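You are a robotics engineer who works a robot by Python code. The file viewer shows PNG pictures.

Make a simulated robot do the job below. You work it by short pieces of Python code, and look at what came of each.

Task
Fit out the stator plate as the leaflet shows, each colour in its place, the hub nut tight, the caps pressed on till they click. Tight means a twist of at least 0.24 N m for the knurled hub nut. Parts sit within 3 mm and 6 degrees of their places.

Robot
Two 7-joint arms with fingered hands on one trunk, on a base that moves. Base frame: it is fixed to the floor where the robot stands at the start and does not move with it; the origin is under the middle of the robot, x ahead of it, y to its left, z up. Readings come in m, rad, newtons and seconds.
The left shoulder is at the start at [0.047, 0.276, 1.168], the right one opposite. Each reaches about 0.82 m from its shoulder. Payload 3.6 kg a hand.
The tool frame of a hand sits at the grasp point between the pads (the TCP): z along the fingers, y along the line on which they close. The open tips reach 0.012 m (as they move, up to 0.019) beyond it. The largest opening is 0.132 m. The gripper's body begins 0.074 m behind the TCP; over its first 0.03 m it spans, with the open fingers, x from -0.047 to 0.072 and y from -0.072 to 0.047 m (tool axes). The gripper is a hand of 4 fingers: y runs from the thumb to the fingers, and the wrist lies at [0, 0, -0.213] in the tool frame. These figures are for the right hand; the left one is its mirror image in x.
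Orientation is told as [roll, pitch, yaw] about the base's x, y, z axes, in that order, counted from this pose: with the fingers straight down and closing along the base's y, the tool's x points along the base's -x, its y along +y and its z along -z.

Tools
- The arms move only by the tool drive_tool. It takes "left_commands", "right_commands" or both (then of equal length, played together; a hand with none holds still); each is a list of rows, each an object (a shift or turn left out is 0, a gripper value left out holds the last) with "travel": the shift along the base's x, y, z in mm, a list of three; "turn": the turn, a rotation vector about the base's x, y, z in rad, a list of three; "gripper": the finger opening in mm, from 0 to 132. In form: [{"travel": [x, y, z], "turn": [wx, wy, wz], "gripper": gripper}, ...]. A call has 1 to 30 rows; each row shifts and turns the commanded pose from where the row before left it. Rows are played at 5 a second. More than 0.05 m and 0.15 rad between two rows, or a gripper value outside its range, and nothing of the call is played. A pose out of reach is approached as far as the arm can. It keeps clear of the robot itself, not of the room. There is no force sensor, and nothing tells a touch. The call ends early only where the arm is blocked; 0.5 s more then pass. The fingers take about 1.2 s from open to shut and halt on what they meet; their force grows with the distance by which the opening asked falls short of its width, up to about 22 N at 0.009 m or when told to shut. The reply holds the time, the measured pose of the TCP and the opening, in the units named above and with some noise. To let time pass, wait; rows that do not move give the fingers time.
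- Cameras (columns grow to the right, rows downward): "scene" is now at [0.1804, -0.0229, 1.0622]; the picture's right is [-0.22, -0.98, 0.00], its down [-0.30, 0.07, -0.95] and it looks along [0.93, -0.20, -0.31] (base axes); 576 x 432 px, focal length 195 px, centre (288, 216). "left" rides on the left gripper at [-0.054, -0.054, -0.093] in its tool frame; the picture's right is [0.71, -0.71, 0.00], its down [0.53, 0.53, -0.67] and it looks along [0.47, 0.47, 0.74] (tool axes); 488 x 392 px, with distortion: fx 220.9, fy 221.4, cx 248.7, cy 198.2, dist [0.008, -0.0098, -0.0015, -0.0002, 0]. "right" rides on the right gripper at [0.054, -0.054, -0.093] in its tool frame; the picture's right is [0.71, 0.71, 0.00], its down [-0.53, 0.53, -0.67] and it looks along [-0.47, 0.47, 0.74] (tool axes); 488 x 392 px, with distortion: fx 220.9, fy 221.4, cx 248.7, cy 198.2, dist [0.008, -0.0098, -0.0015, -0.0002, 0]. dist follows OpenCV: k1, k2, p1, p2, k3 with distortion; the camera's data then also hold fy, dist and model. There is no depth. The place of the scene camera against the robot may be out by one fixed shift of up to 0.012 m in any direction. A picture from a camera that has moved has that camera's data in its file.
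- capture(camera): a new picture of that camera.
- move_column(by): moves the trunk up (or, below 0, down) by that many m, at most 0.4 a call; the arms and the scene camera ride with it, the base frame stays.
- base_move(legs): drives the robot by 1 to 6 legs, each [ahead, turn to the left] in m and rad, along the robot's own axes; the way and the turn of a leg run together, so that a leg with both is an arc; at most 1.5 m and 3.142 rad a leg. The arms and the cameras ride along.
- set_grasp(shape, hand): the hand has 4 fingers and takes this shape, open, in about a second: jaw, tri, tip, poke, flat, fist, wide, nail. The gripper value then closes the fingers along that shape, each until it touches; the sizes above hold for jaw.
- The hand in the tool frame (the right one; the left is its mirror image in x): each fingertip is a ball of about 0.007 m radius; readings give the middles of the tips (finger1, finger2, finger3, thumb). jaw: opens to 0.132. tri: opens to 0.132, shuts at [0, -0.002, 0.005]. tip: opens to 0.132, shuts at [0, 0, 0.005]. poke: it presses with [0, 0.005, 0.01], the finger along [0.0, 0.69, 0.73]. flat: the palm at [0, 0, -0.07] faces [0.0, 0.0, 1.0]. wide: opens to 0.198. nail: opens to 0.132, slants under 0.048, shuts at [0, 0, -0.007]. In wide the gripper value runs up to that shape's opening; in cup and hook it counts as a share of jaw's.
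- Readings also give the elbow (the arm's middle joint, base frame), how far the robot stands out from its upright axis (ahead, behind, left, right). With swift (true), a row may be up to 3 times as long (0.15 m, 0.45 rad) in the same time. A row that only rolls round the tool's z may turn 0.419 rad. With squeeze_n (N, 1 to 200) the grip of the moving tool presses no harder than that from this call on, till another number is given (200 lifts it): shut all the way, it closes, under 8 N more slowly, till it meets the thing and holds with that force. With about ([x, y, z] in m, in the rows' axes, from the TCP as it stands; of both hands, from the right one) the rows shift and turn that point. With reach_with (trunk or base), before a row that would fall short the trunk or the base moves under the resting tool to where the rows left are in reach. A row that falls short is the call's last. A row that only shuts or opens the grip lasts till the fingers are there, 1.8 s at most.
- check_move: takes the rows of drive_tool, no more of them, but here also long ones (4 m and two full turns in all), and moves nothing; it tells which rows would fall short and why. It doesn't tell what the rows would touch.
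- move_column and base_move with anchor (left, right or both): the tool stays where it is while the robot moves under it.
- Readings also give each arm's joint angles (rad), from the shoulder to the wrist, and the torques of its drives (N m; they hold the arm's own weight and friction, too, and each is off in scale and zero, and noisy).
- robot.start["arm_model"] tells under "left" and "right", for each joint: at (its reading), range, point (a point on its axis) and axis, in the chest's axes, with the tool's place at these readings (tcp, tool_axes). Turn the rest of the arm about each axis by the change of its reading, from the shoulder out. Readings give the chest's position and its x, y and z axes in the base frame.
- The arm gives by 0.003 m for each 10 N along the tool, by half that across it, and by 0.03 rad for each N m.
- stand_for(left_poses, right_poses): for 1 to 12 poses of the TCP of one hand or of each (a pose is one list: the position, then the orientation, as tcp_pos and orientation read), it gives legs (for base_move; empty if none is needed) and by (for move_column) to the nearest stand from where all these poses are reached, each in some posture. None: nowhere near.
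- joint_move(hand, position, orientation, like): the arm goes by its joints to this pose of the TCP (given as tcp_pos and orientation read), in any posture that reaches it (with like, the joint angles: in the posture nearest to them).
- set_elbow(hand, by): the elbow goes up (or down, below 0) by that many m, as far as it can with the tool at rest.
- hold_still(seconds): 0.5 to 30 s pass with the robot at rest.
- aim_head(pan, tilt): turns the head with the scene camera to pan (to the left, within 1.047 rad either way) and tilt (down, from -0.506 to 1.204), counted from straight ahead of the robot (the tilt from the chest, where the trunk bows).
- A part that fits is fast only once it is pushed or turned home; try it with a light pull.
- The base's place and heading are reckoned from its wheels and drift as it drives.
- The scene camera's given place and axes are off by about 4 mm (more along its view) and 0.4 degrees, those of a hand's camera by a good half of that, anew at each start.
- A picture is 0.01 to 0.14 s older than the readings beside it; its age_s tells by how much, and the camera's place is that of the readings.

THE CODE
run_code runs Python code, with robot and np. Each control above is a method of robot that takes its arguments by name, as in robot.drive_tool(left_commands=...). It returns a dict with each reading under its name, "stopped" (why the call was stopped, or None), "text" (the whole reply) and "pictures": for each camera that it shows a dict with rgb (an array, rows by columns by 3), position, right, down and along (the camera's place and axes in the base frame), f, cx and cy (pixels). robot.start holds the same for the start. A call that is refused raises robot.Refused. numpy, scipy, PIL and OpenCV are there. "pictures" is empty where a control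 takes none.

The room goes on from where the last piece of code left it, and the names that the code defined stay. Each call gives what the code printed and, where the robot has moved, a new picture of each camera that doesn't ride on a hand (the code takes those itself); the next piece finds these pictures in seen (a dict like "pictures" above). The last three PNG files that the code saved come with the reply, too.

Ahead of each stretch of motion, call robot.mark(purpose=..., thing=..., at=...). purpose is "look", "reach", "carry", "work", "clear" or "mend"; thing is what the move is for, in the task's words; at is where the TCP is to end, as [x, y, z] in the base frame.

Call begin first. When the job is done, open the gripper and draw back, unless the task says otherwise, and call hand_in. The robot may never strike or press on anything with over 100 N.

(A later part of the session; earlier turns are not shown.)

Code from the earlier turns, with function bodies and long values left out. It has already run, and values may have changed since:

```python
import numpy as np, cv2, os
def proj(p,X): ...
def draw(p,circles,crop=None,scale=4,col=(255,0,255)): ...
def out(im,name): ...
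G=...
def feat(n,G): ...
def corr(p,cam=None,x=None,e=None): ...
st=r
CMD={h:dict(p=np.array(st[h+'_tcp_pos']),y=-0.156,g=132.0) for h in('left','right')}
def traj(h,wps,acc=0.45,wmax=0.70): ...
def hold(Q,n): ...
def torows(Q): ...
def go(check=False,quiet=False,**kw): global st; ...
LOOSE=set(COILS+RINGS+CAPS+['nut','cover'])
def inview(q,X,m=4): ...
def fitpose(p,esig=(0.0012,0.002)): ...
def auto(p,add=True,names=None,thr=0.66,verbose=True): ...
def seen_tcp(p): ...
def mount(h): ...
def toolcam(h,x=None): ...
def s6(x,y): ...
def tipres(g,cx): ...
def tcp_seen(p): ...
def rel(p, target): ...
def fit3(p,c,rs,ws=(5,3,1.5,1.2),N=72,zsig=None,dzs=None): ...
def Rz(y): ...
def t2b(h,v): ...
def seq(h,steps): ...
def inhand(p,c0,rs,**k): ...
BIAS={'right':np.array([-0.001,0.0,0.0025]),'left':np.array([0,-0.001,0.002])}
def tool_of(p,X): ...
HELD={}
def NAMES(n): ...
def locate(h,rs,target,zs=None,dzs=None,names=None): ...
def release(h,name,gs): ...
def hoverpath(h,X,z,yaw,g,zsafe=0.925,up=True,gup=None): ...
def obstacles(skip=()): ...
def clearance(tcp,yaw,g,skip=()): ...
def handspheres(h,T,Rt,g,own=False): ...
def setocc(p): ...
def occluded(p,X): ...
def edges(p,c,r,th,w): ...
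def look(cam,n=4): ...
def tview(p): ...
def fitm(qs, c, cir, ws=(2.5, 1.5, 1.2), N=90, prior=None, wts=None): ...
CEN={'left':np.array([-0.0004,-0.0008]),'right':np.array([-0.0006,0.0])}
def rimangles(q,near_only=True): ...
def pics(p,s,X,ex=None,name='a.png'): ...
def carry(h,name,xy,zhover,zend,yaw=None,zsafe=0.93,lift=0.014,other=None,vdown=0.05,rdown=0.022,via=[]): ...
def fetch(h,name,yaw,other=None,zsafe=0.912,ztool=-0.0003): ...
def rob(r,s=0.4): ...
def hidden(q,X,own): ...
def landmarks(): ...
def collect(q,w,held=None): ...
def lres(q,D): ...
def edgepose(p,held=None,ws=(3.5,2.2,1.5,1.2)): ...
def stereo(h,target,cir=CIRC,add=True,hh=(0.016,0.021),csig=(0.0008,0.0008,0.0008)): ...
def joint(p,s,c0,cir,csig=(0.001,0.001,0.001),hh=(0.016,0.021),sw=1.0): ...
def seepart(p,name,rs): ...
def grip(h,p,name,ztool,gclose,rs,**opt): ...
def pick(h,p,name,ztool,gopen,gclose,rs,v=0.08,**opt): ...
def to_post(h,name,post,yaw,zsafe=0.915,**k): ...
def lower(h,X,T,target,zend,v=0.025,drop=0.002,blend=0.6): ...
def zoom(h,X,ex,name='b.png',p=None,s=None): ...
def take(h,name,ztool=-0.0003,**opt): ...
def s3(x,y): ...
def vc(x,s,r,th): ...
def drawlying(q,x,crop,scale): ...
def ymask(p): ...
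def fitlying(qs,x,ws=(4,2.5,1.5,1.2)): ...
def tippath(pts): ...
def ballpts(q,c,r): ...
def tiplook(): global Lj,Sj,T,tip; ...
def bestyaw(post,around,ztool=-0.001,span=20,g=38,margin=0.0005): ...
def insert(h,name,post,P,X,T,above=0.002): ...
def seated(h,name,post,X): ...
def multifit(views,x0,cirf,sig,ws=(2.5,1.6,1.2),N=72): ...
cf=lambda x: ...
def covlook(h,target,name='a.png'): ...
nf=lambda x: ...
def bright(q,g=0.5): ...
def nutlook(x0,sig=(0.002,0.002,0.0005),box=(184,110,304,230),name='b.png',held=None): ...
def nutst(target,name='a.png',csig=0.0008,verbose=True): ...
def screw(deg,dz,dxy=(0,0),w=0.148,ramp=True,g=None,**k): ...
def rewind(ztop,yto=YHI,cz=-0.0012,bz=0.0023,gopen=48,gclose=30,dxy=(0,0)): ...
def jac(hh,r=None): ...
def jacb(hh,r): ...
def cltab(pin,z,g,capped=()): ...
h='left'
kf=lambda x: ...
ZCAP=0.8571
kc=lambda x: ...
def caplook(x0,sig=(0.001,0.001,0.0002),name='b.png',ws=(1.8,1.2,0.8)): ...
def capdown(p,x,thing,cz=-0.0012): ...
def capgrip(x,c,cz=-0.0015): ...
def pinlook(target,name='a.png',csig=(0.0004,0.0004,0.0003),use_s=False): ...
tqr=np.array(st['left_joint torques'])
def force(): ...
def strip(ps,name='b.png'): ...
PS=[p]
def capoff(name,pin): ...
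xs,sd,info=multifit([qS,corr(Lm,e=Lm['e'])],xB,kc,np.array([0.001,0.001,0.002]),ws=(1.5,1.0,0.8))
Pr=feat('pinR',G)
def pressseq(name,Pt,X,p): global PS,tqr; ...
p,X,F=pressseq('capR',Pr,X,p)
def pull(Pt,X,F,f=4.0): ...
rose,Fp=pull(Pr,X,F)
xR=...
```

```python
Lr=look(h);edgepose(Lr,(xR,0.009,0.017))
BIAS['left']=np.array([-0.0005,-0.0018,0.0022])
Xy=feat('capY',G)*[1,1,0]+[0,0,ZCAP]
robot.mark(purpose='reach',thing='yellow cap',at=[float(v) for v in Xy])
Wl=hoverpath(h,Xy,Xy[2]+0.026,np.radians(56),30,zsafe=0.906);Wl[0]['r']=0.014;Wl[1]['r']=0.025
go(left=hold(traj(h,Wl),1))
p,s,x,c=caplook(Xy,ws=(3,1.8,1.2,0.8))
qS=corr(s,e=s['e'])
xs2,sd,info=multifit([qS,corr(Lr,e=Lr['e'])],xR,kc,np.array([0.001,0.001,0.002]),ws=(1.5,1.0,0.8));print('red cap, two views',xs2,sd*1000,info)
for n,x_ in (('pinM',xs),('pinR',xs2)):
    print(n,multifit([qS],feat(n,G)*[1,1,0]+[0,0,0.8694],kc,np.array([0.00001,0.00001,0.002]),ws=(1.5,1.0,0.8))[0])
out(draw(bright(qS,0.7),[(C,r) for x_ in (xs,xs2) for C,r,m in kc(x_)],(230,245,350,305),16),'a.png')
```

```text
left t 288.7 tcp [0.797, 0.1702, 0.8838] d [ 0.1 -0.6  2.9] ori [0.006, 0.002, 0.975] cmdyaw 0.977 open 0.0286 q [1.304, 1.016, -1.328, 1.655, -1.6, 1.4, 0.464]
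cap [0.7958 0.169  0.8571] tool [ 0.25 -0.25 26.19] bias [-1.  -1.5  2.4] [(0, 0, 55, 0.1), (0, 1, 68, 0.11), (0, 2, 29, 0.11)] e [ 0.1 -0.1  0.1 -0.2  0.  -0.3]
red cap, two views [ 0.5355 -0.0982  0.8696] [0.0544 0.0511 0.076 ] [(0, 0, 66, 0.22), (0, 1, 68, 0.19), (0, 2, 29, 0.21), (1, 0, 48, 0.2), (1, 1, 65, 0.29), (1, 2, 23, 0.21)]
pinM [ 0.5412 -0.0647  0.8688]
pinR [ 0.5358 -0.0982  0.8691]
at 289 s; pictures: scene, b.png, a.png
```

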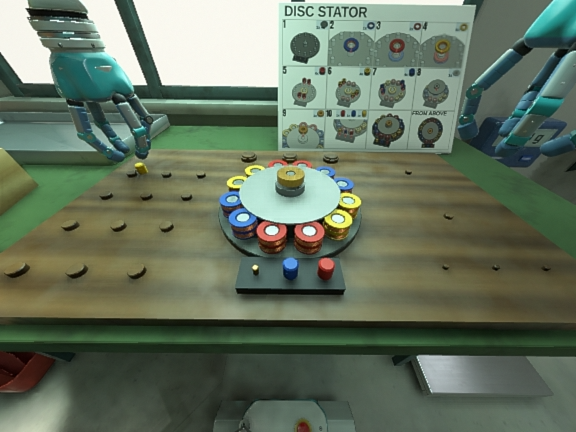

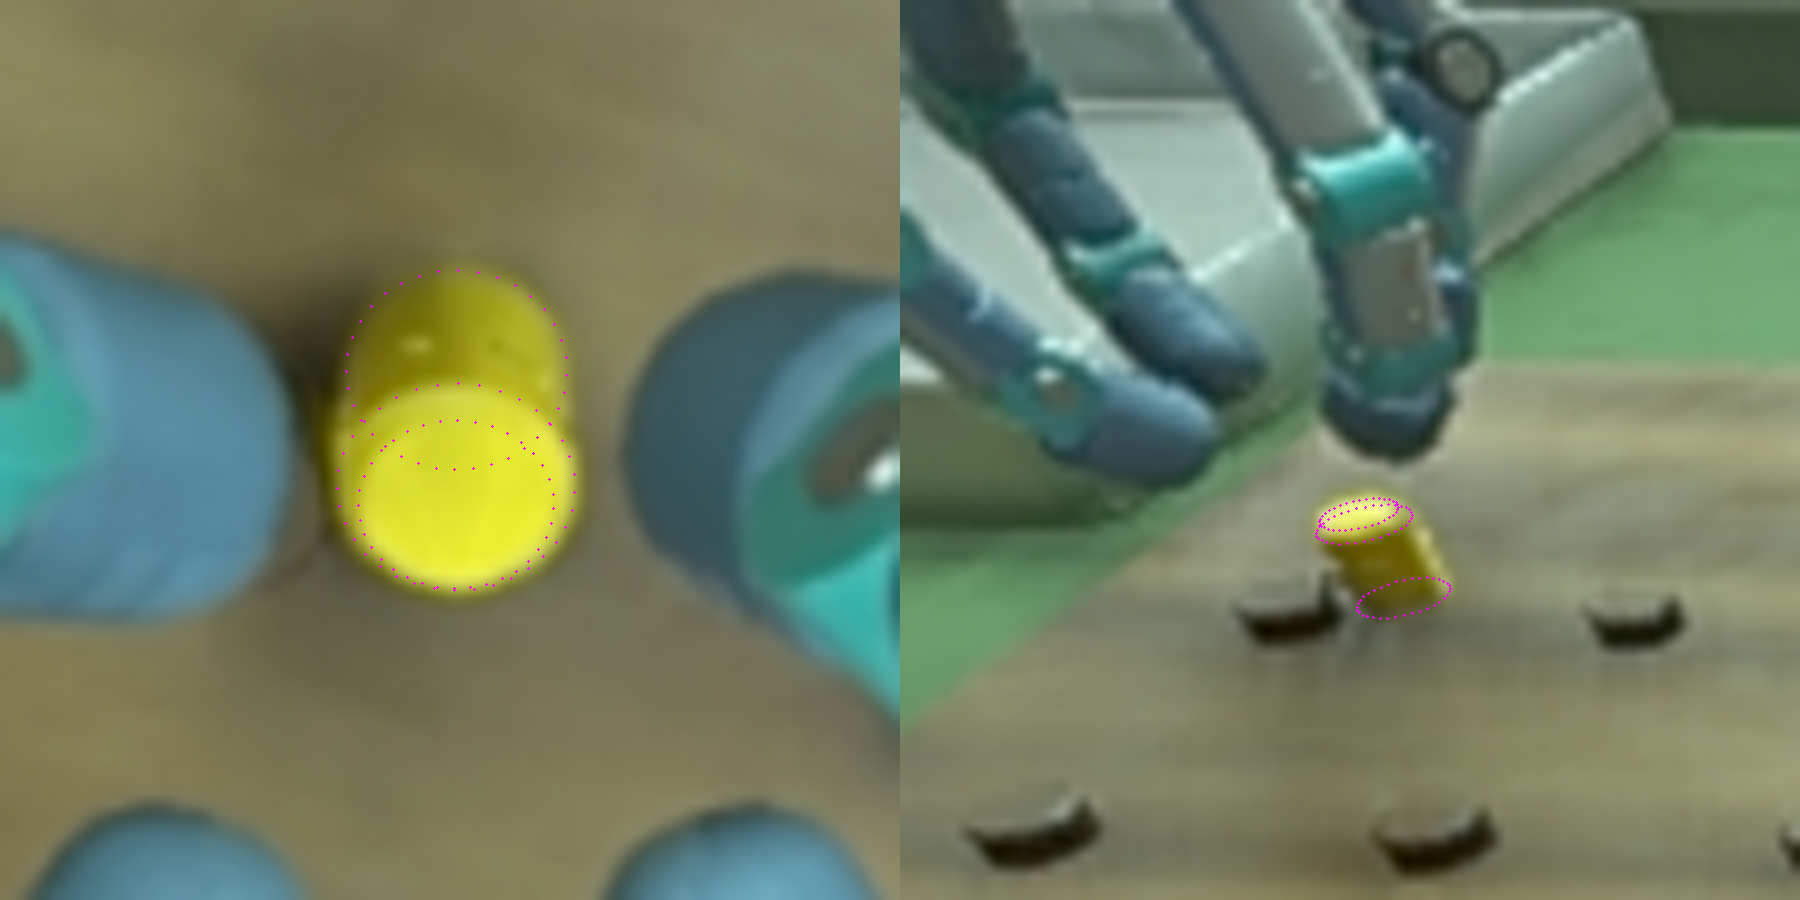

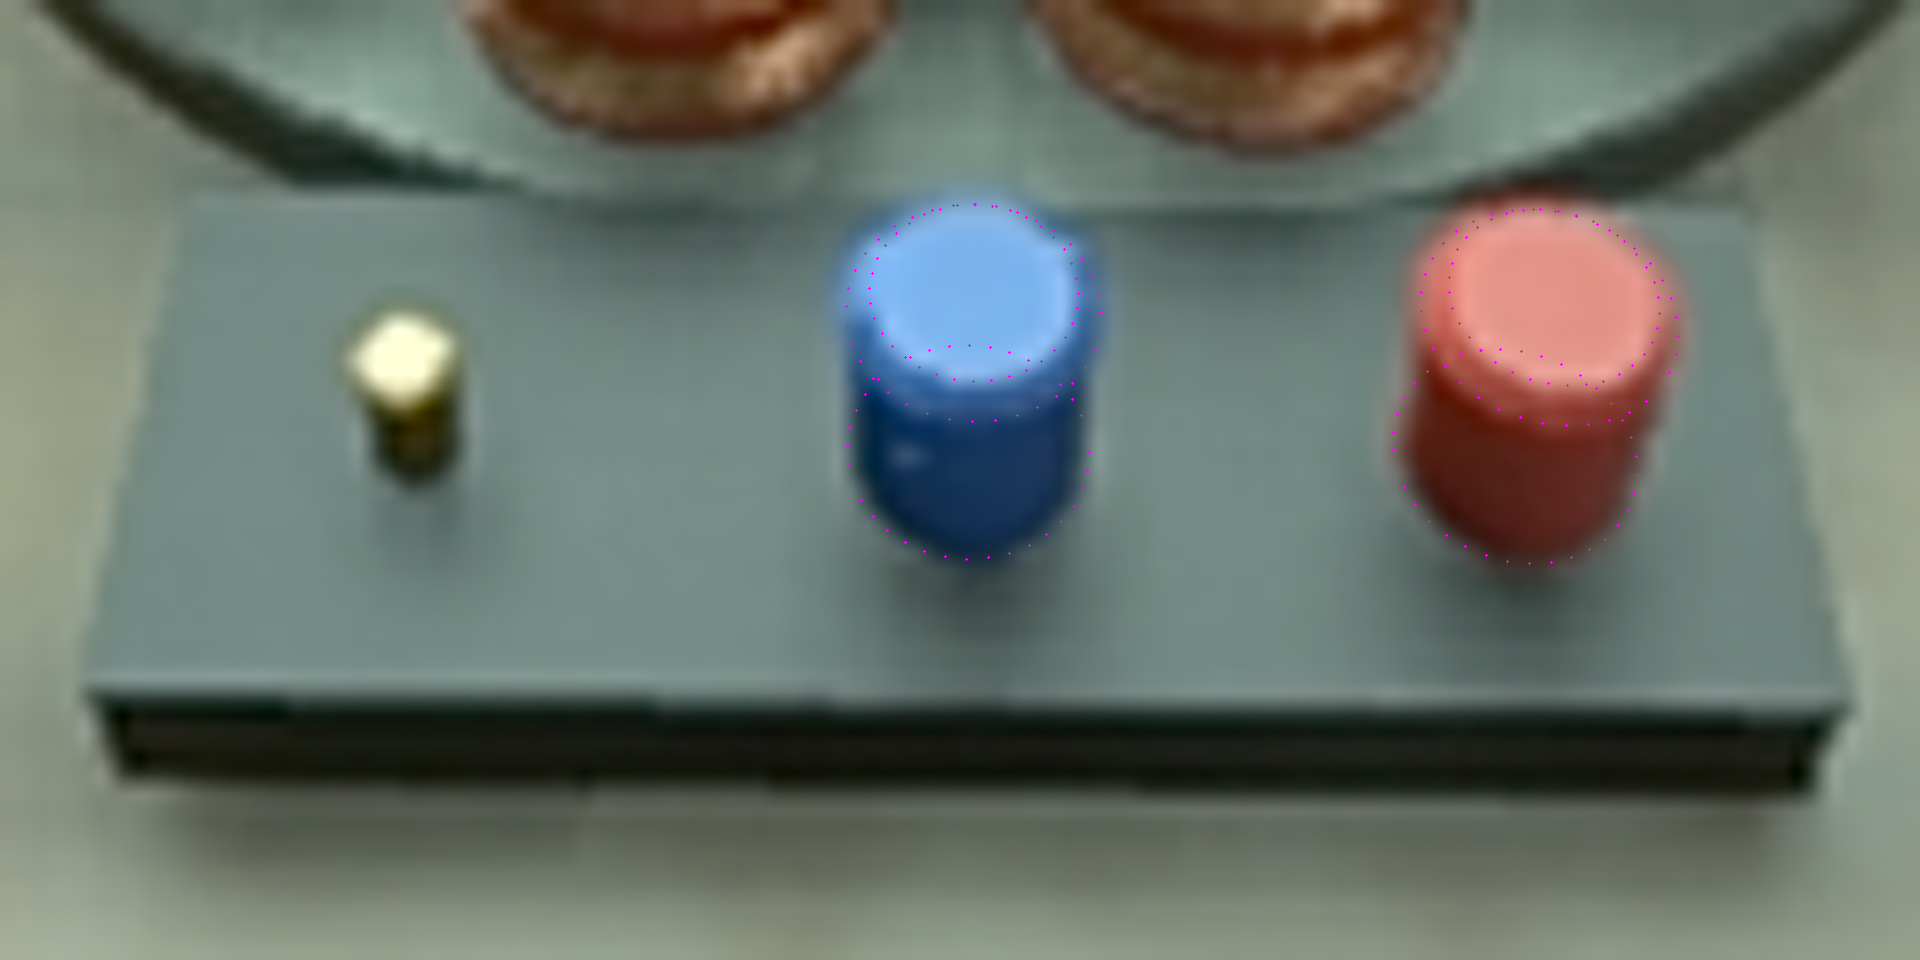

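```python
capdown(p,x,'yellow cap',cz=-0.0018)
p,s,x,c=caplook(x,name='c.png')
assert np.linalg.norm(c[:2]-CEN[h])<0.003 and abs(c[2]+0.0018)<0.0028
p,s,x,c=capgrip(x,c,cz=-0.0018)
```

```text
left t 289.8 tcp [0.7953, 0.1685, 0.8575] d [-0.5 -2.1  4.6] ori [0.004, 0.0, 0.977] cmdyaw 0.977 open 0.0262 q [1.264, 0.991, -1.347, 1.637, -1.642, 1.356, 0.468]
cap [0.7958 0.1692 0.8571] tool [-1.49 -1.06 -1.38] bias [-1.7 -2.1  2.9] [(0, 0, 64, 0.19), (0, 1, 71, 0.11), (0, 2, 22, 0.1)] e [-0.4 -0.  -0.1 -0.4  0.1 -1.1]
left t 291.1 tcp [0.7971, 0.1691, 0.8558] d [ 0.5 -2.3  2.9] ori [0.004, 0.0, 0.977] cmdyaw 0.977 open 0.0212 q [1.262, 0.991, -1.347, 1.634, -1.642, 1.356, 0.464]
cap [0.7951 0.1693 0.8572] tool [-0.04 -0.52 -2.04] bias [-1.9 -1.9  2.3] [(0, 0, 48, 0.3), (0, 1, 34, 0.27), (0, 2, 10, 0.4)] e [-0.6  0.4 -0.8  0.5 -0.1 -0.8]
[[-0.0113, 0.0, 0.0023], [0.0003, 0.0102, 0.0018], [0.011, -0.0002, 0.0004], [-0.0001, -0.0112, 0.0017]] [12.48, 5.51, 5.15, -0.48, 0.01, 0.12, 0.12]
at 291 s; pictures: scene, c.png, b.png
```

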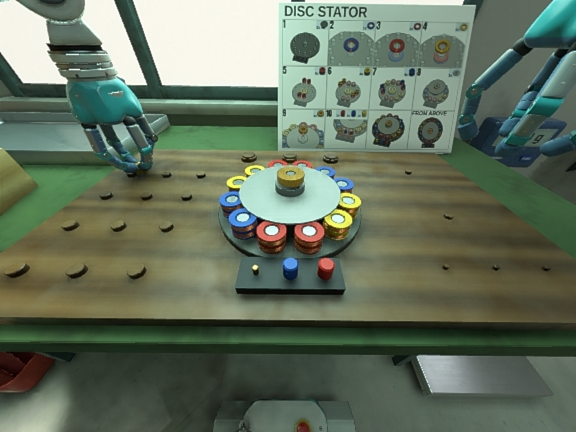

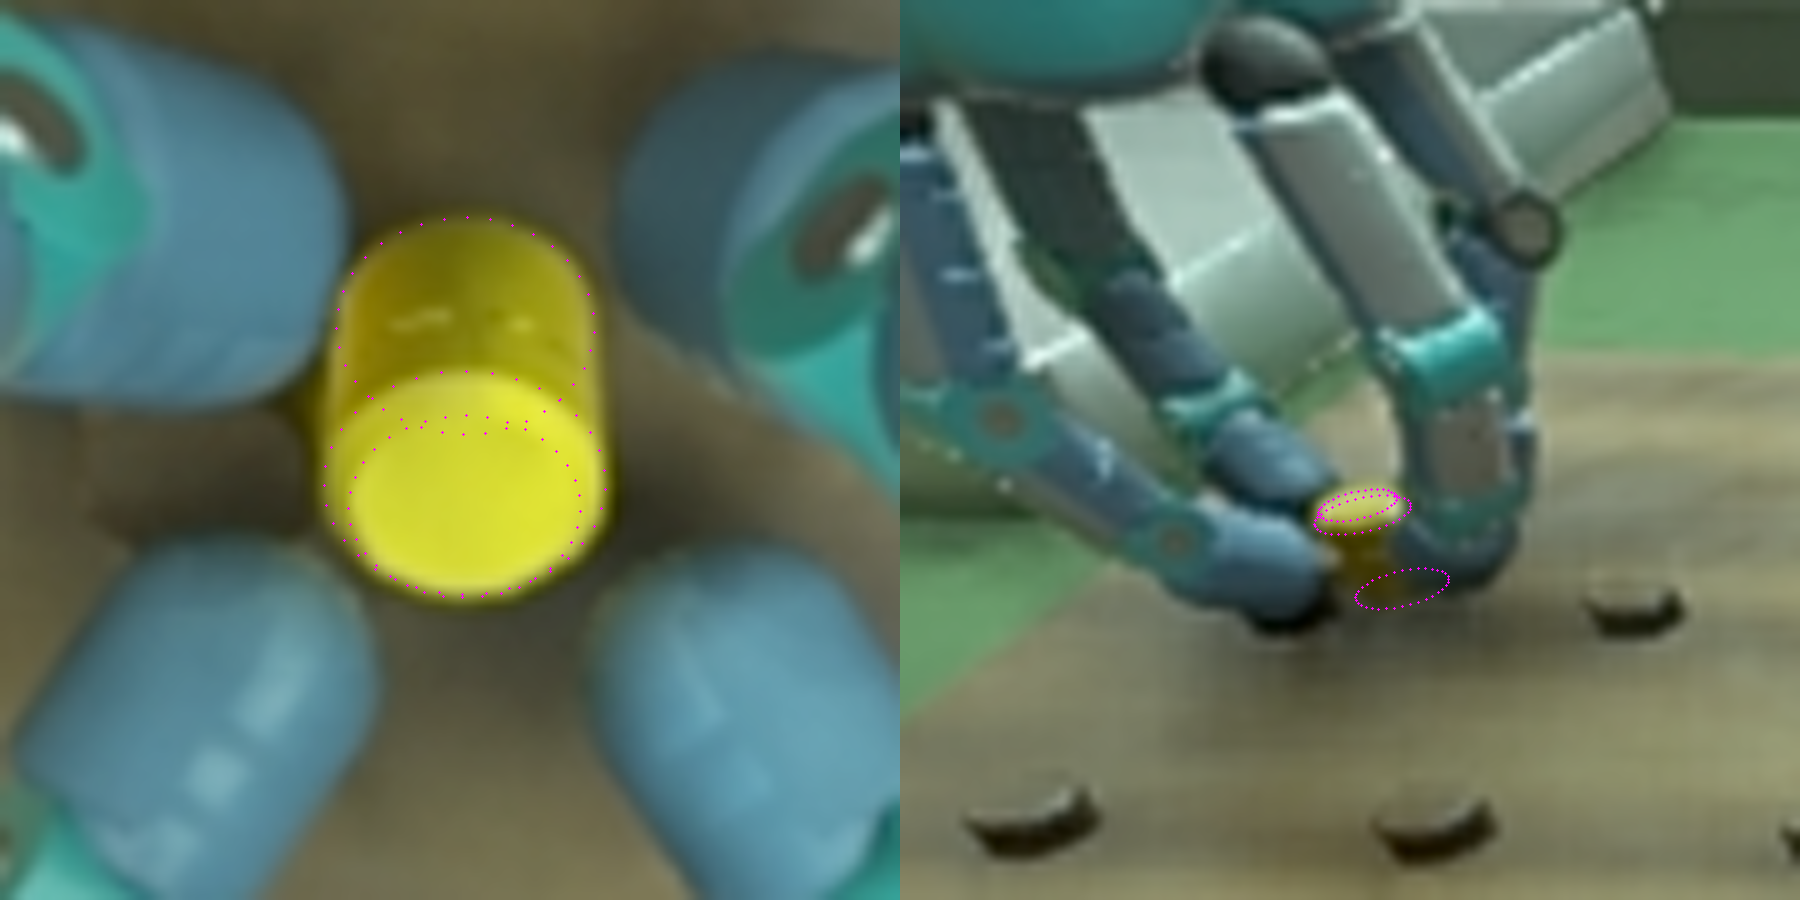

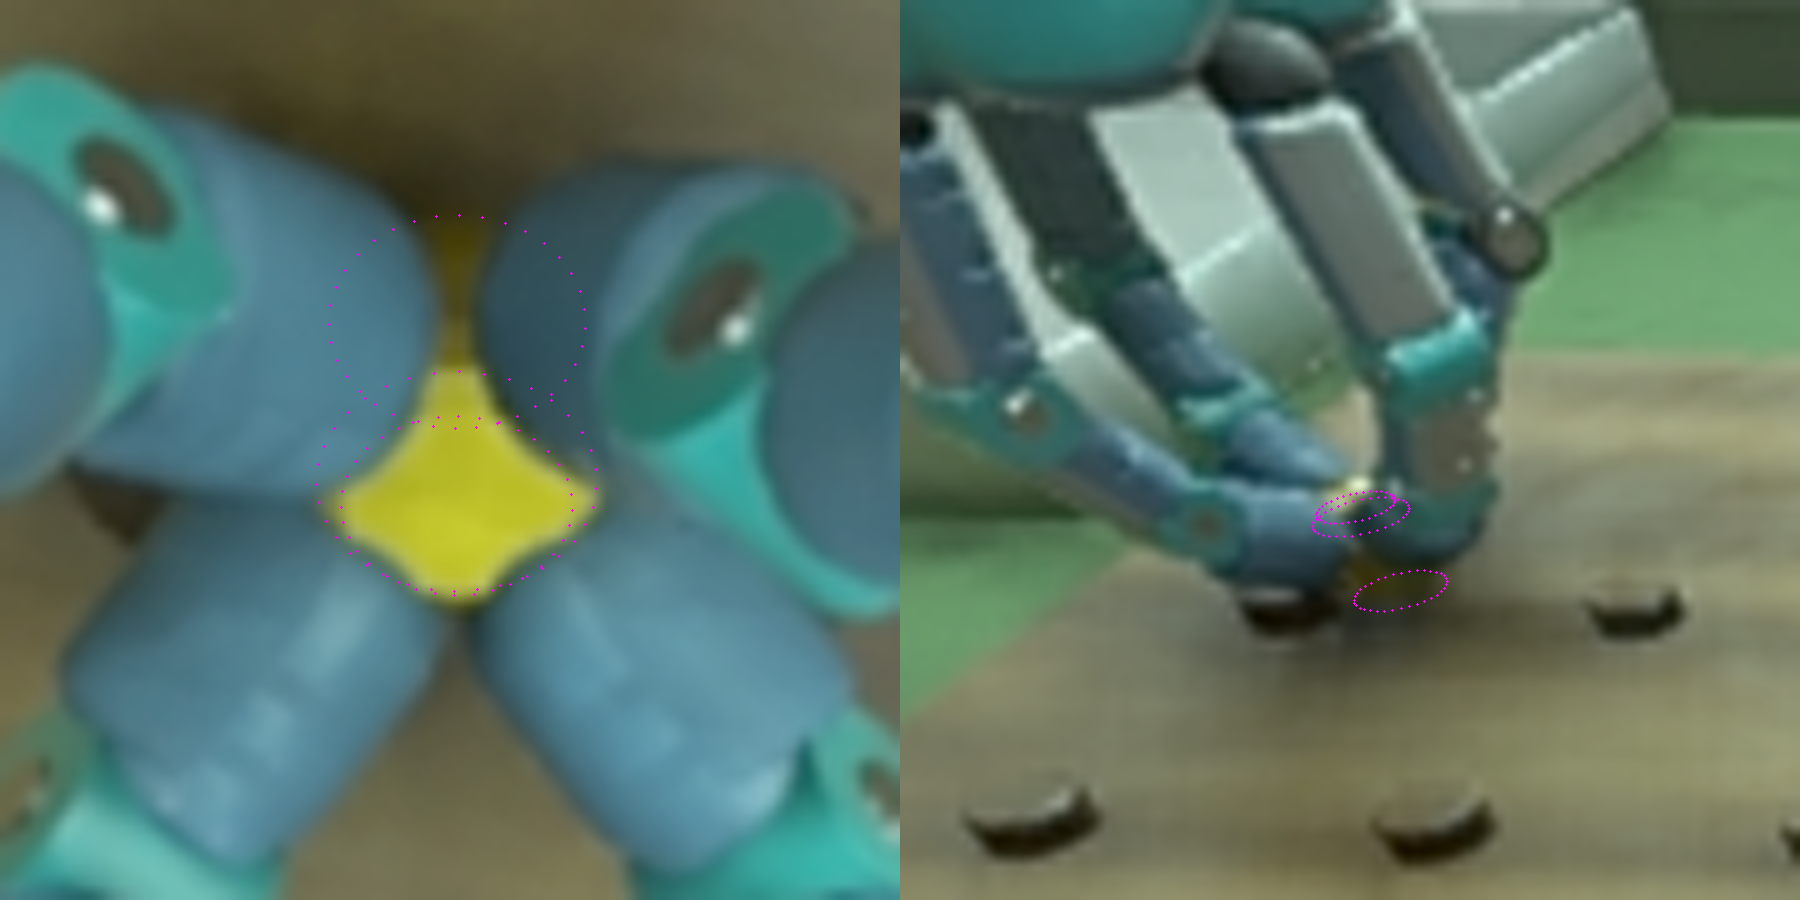

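```python
HELD[h]=np.array([-0.0002,-0.0008,-0.0026]);LOOSE.discard('capY')
BIAS['left']=np.array([-0.0009,-0.0020,0.0036])
Pl=feat('pinL',G)
carry(h,'capY',Pl,Pl[2]+0.017+0.0035+HELD[h][2],0.867,yaw=np.radians(22),zsafe=0.902,lift=0.012,rdown=0.014)
p,s,X,T=pinlook(Pl)
qs_=[corr(p,e=p['e']),corr(s,e=s['e'])];v=proj(qs_[0],X).astype(int);u=proj(qs_[1],X).astype(int);ex=[(C,r) for C,r,m in kc(X)]
out(np.hstack([draw(bright(qs_[0],0.8),ex,(v[0]-30,v[1]-40,v[0]+30,v[1]+20),15),draw(bright(qs_[1],0.8),ex,(u[0]-22,u[1]-18,u[0]+23,u[1]+27),20)]),'b.png')
```

```text
left t 294.1 tcp [0.5468, -0.0295, 0.8793] d [-0.2 -1.   3.4] ori [-0.001, -0.001, 0.382] cmdyaw 0.384 open 0.0216 q [1.435, 0.454, -1.417, 2.128, -1.756, 1.487, 0.927]
err [ 0.56  0.82 20.62] top z 0.8822 bias [-0.3 -1.2  3.7] e [ 0.8  0.3  0.4  0.1 -0.3  0.4] (['plate', 'post4', 'post5', 'post6'], 126, 0.1) [10.6, 3.28, 4.62, 0.06, -0.03, 0.07, 0.12] 0.0216
at 294 s; pictures: scene, a.png, b.png
```

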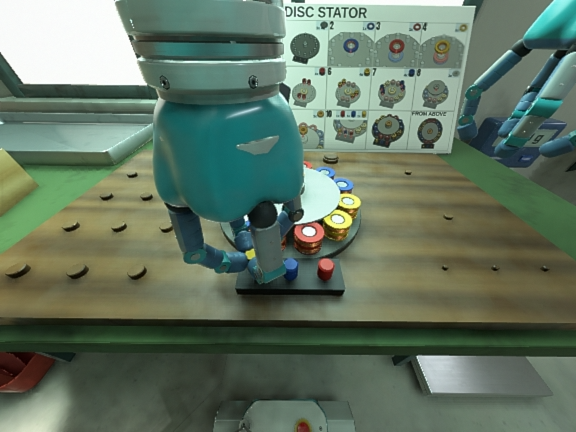

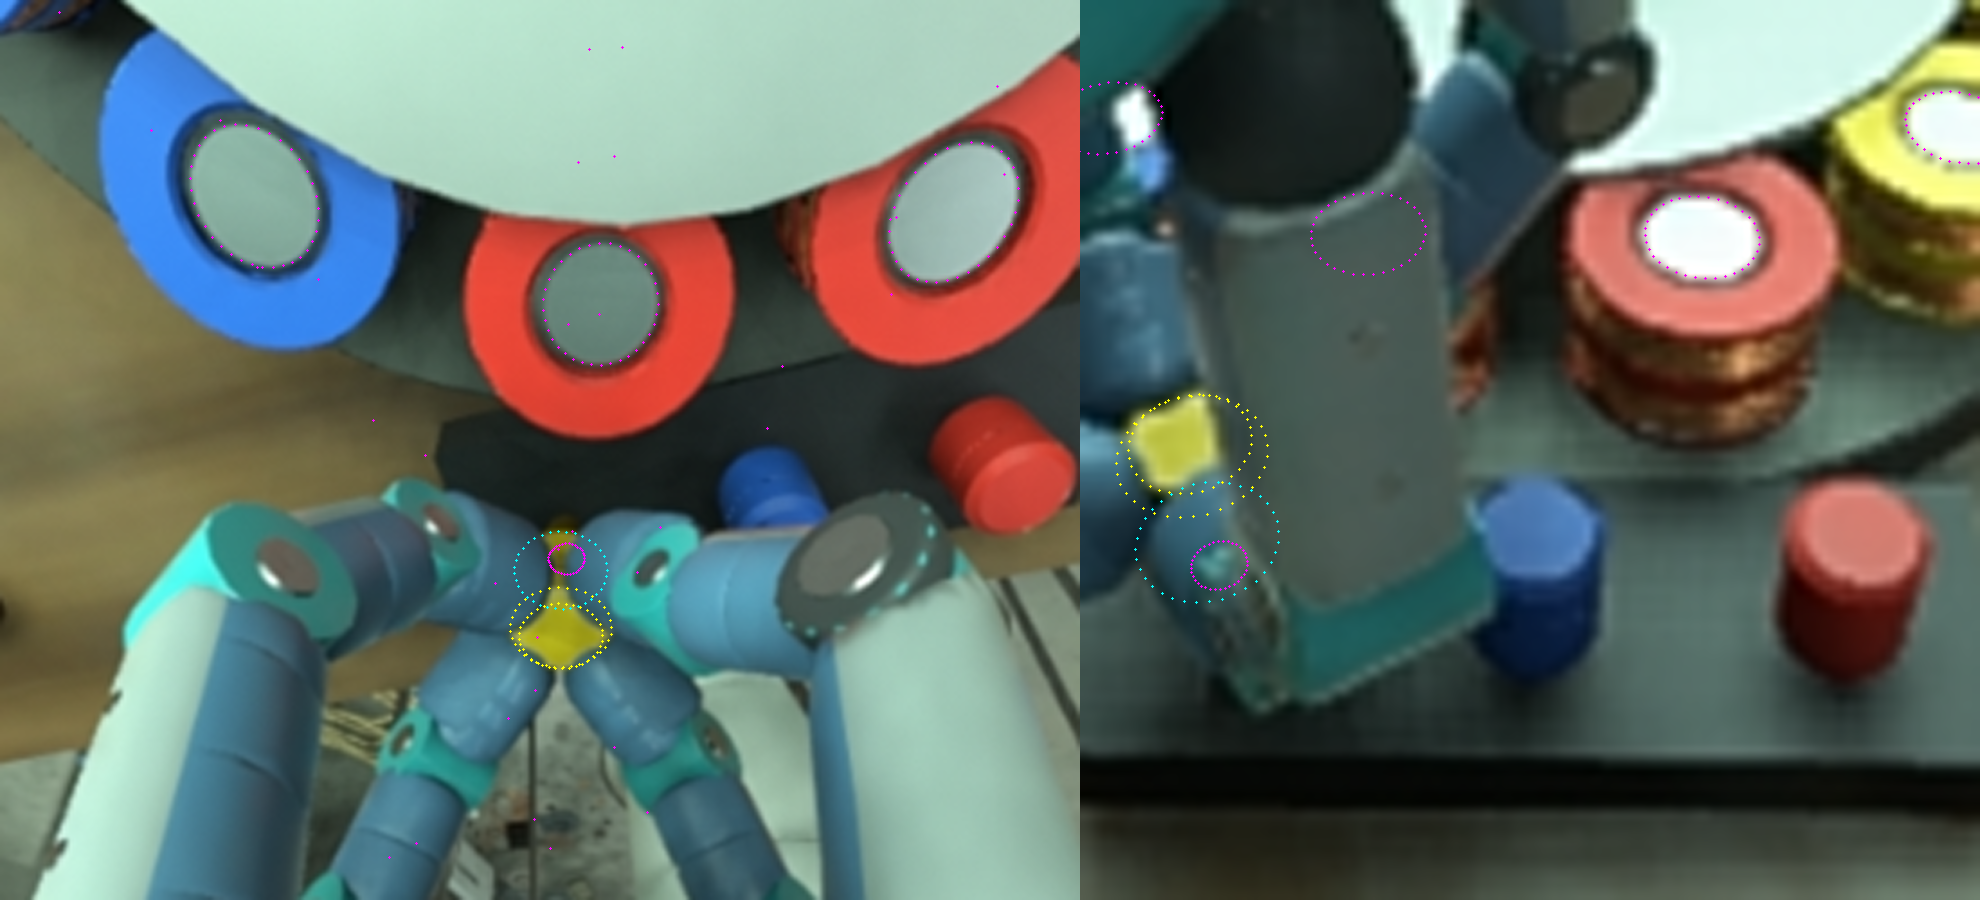

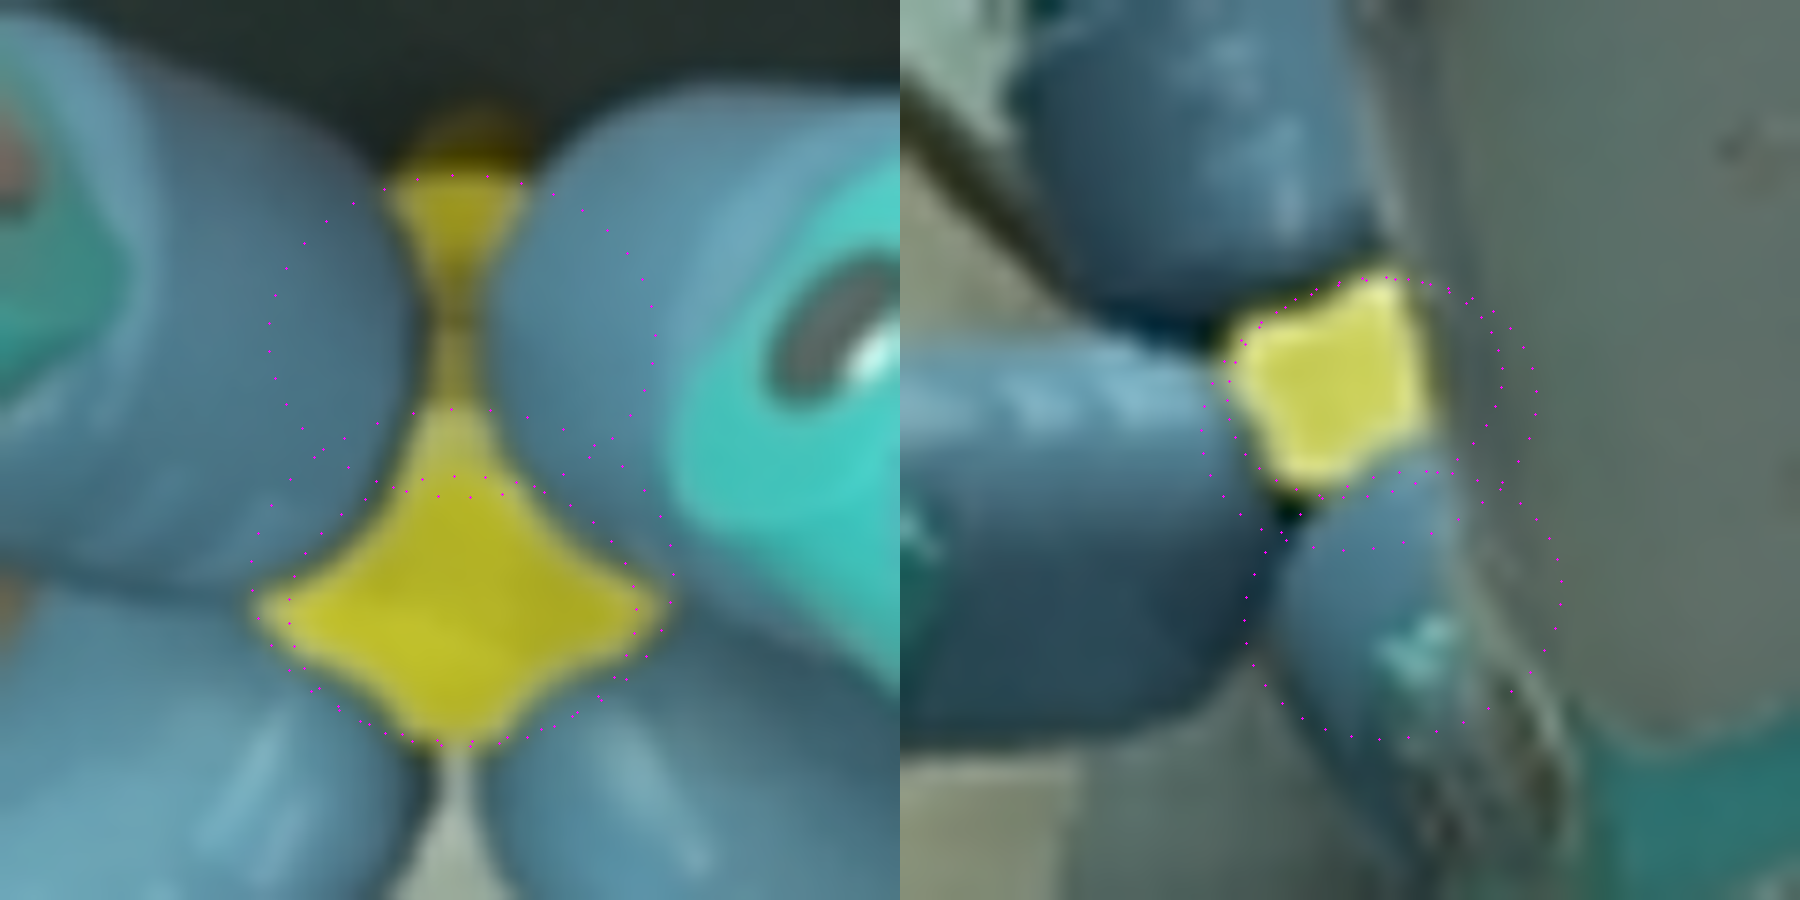

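```python
p,X,F=pressseq('capY',Pl,X,p)
```

```text
err [-0.43  0.7  14.21] top z 0.8758 bias [-0.9 -0.6  4.3] e [ 0.9 -0.7  0.2 -0.1 -0.4  0.9] (['plate', 'post4', 'post5', 'post6'], 126, 0.1) [10.18, 2.79, 4.17, 0.04, -0.08, 0.3, 0.17] 0.0206
  asked 7.0 went 6.42 F [-0.2 -0.5  1.5] [[-0.0082, -0.0007, -0.0006], [-0.0004, 0.0076, 0.0018], [0.0078, 0.0002, 0.0], [0.0, -0.008, 0.0]]
err [-0.05  0.28 10.05] top z 0.8716 bias [-0.5 -1.1  6.6] e [-0.  -0.2 -0.7 -0.3 -0.   0.3] (['plate', 'post4', 'post5', 'post6'], 126, 0.1) [9.32, 2.08, 2.96, 0.11, 0.17, -0.15, 0.12] 0.0167
  asked 6.5 went 4.16 F [1.5 0.6 5.5] [[-0.0091, -0.0002, 0.0022], [0.0004, 0.0101, 0.0027], [0.0099, 0.0005, 0.0027], [0.0002, -0.0097, 0.0031]]
err [-0.1   0.32  8.35] top z 0.8699 bias [-0.5 -1.  11.7] e [ 0.9 -1.2  0.5 -0.3 -0.3  0.8] (['plate', 'post4', 'post5', 'post6'], 126, 0.1) [6.27, 1.52, -0.37, -1.52, -0.39, -0.55, 0.13] 0.018
  asked 6.7 went 1.70 F [ 0.2  3.6 20.6] [[-0.0087, 0.0006, 0.0001], [-0.0004, 0.0093, 0.0024], [0.0099, 0.0005, 0.0027], [0.0007, -0.0083, 0.0021]]
at 297 s; pictures: scene, a.png, b.png
```

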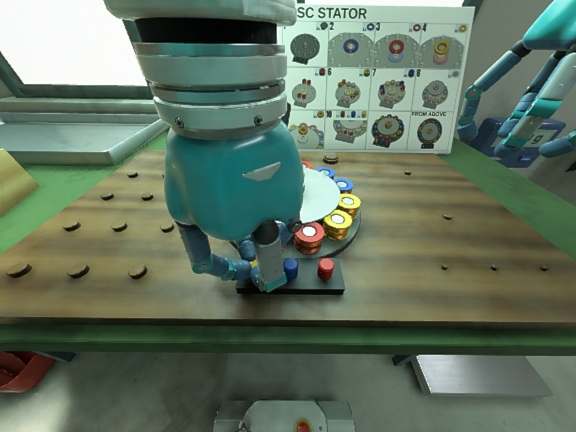

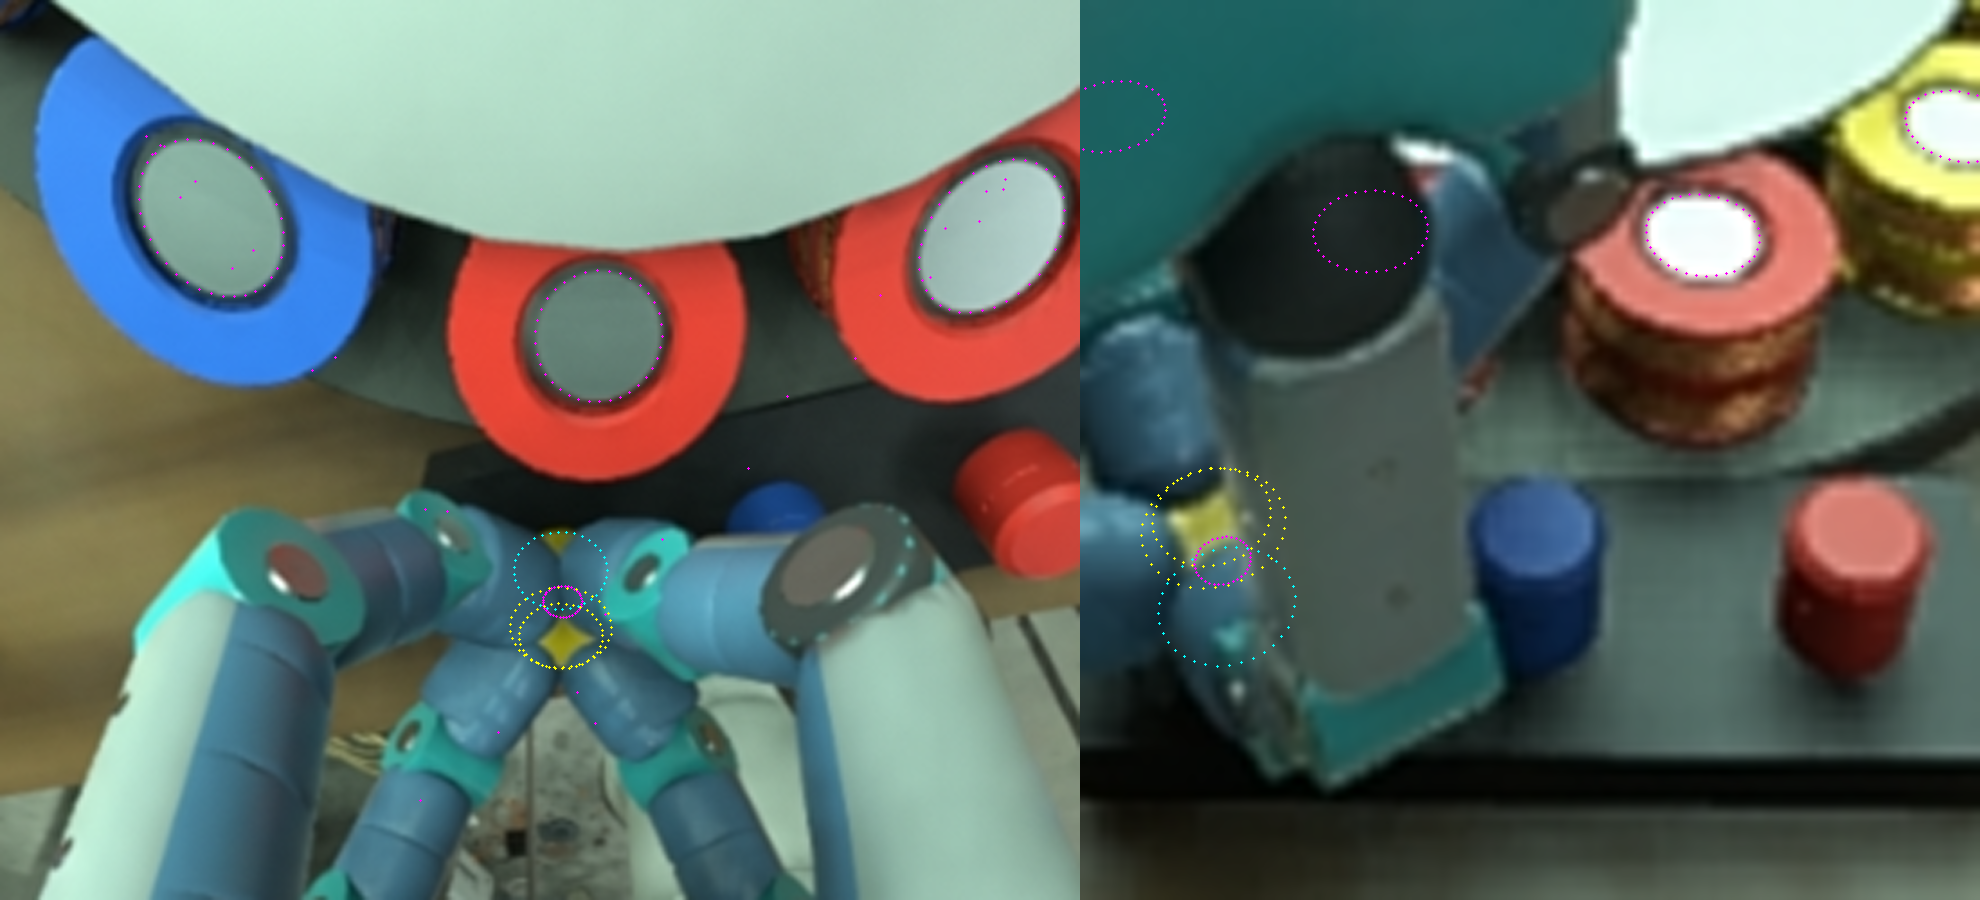

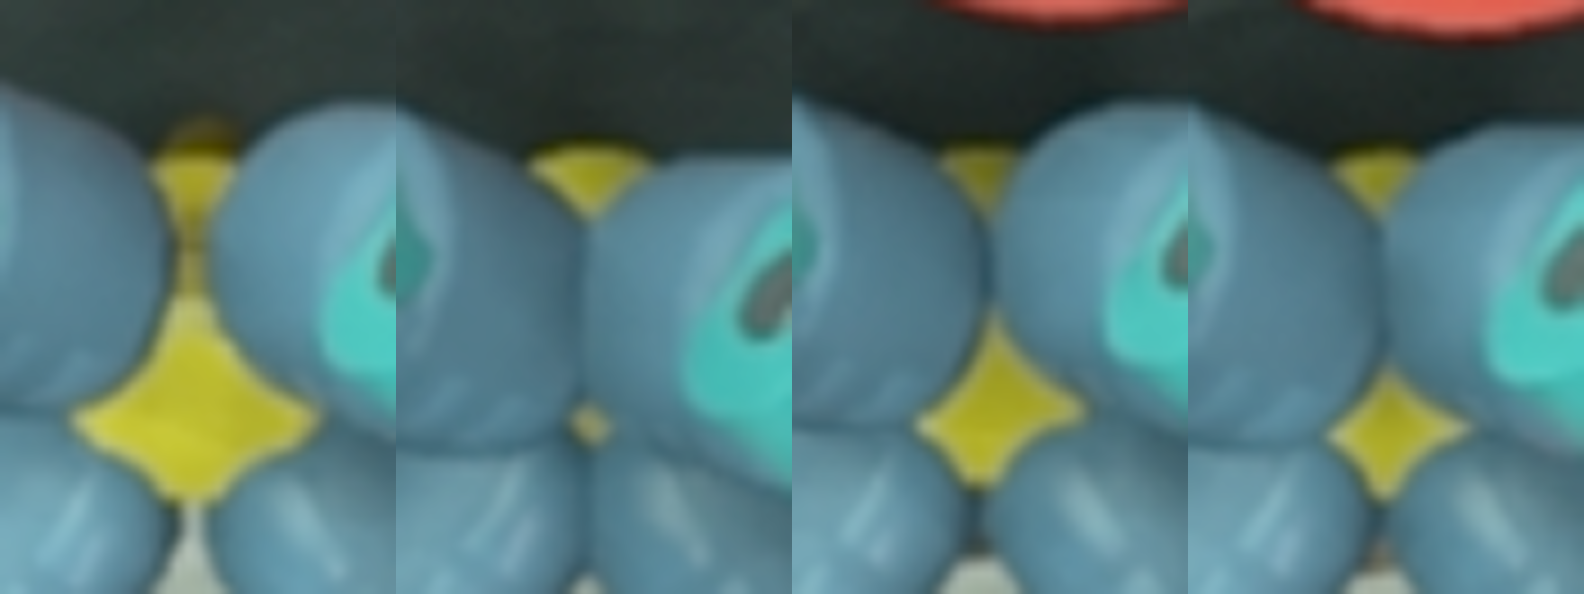

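```python
rose,Fp=pull(Pl,X,F)
print(rose,Fp)
```

```text
err [-0.05  0.26  9.28] top z 0.8709 bias [-0.1 -1.1  4.1] e [-0.3  0.5 -0.   0.  -0.1  0.9] (['plate', 'post4', 'post5', 'post6'], 126, 0.1) [10.07, 3.21, 4.3, 0.41, -0.05, -0.05, 0.14] 0.0169
asked 8.5 rose 0.93 F [0.4 0.3 1.5] [[-0.0084, -0.0005, 0.0013], [-0.0004, 0.0093, 0.0024], [0.0098, -0.0002, 0.0028], [0.0002, -0.0085, 0.0021]]
0.0009277377162281164 [0.4 0.3 1.5]
at 298 s; pictures: scene, a.png, b.png
```

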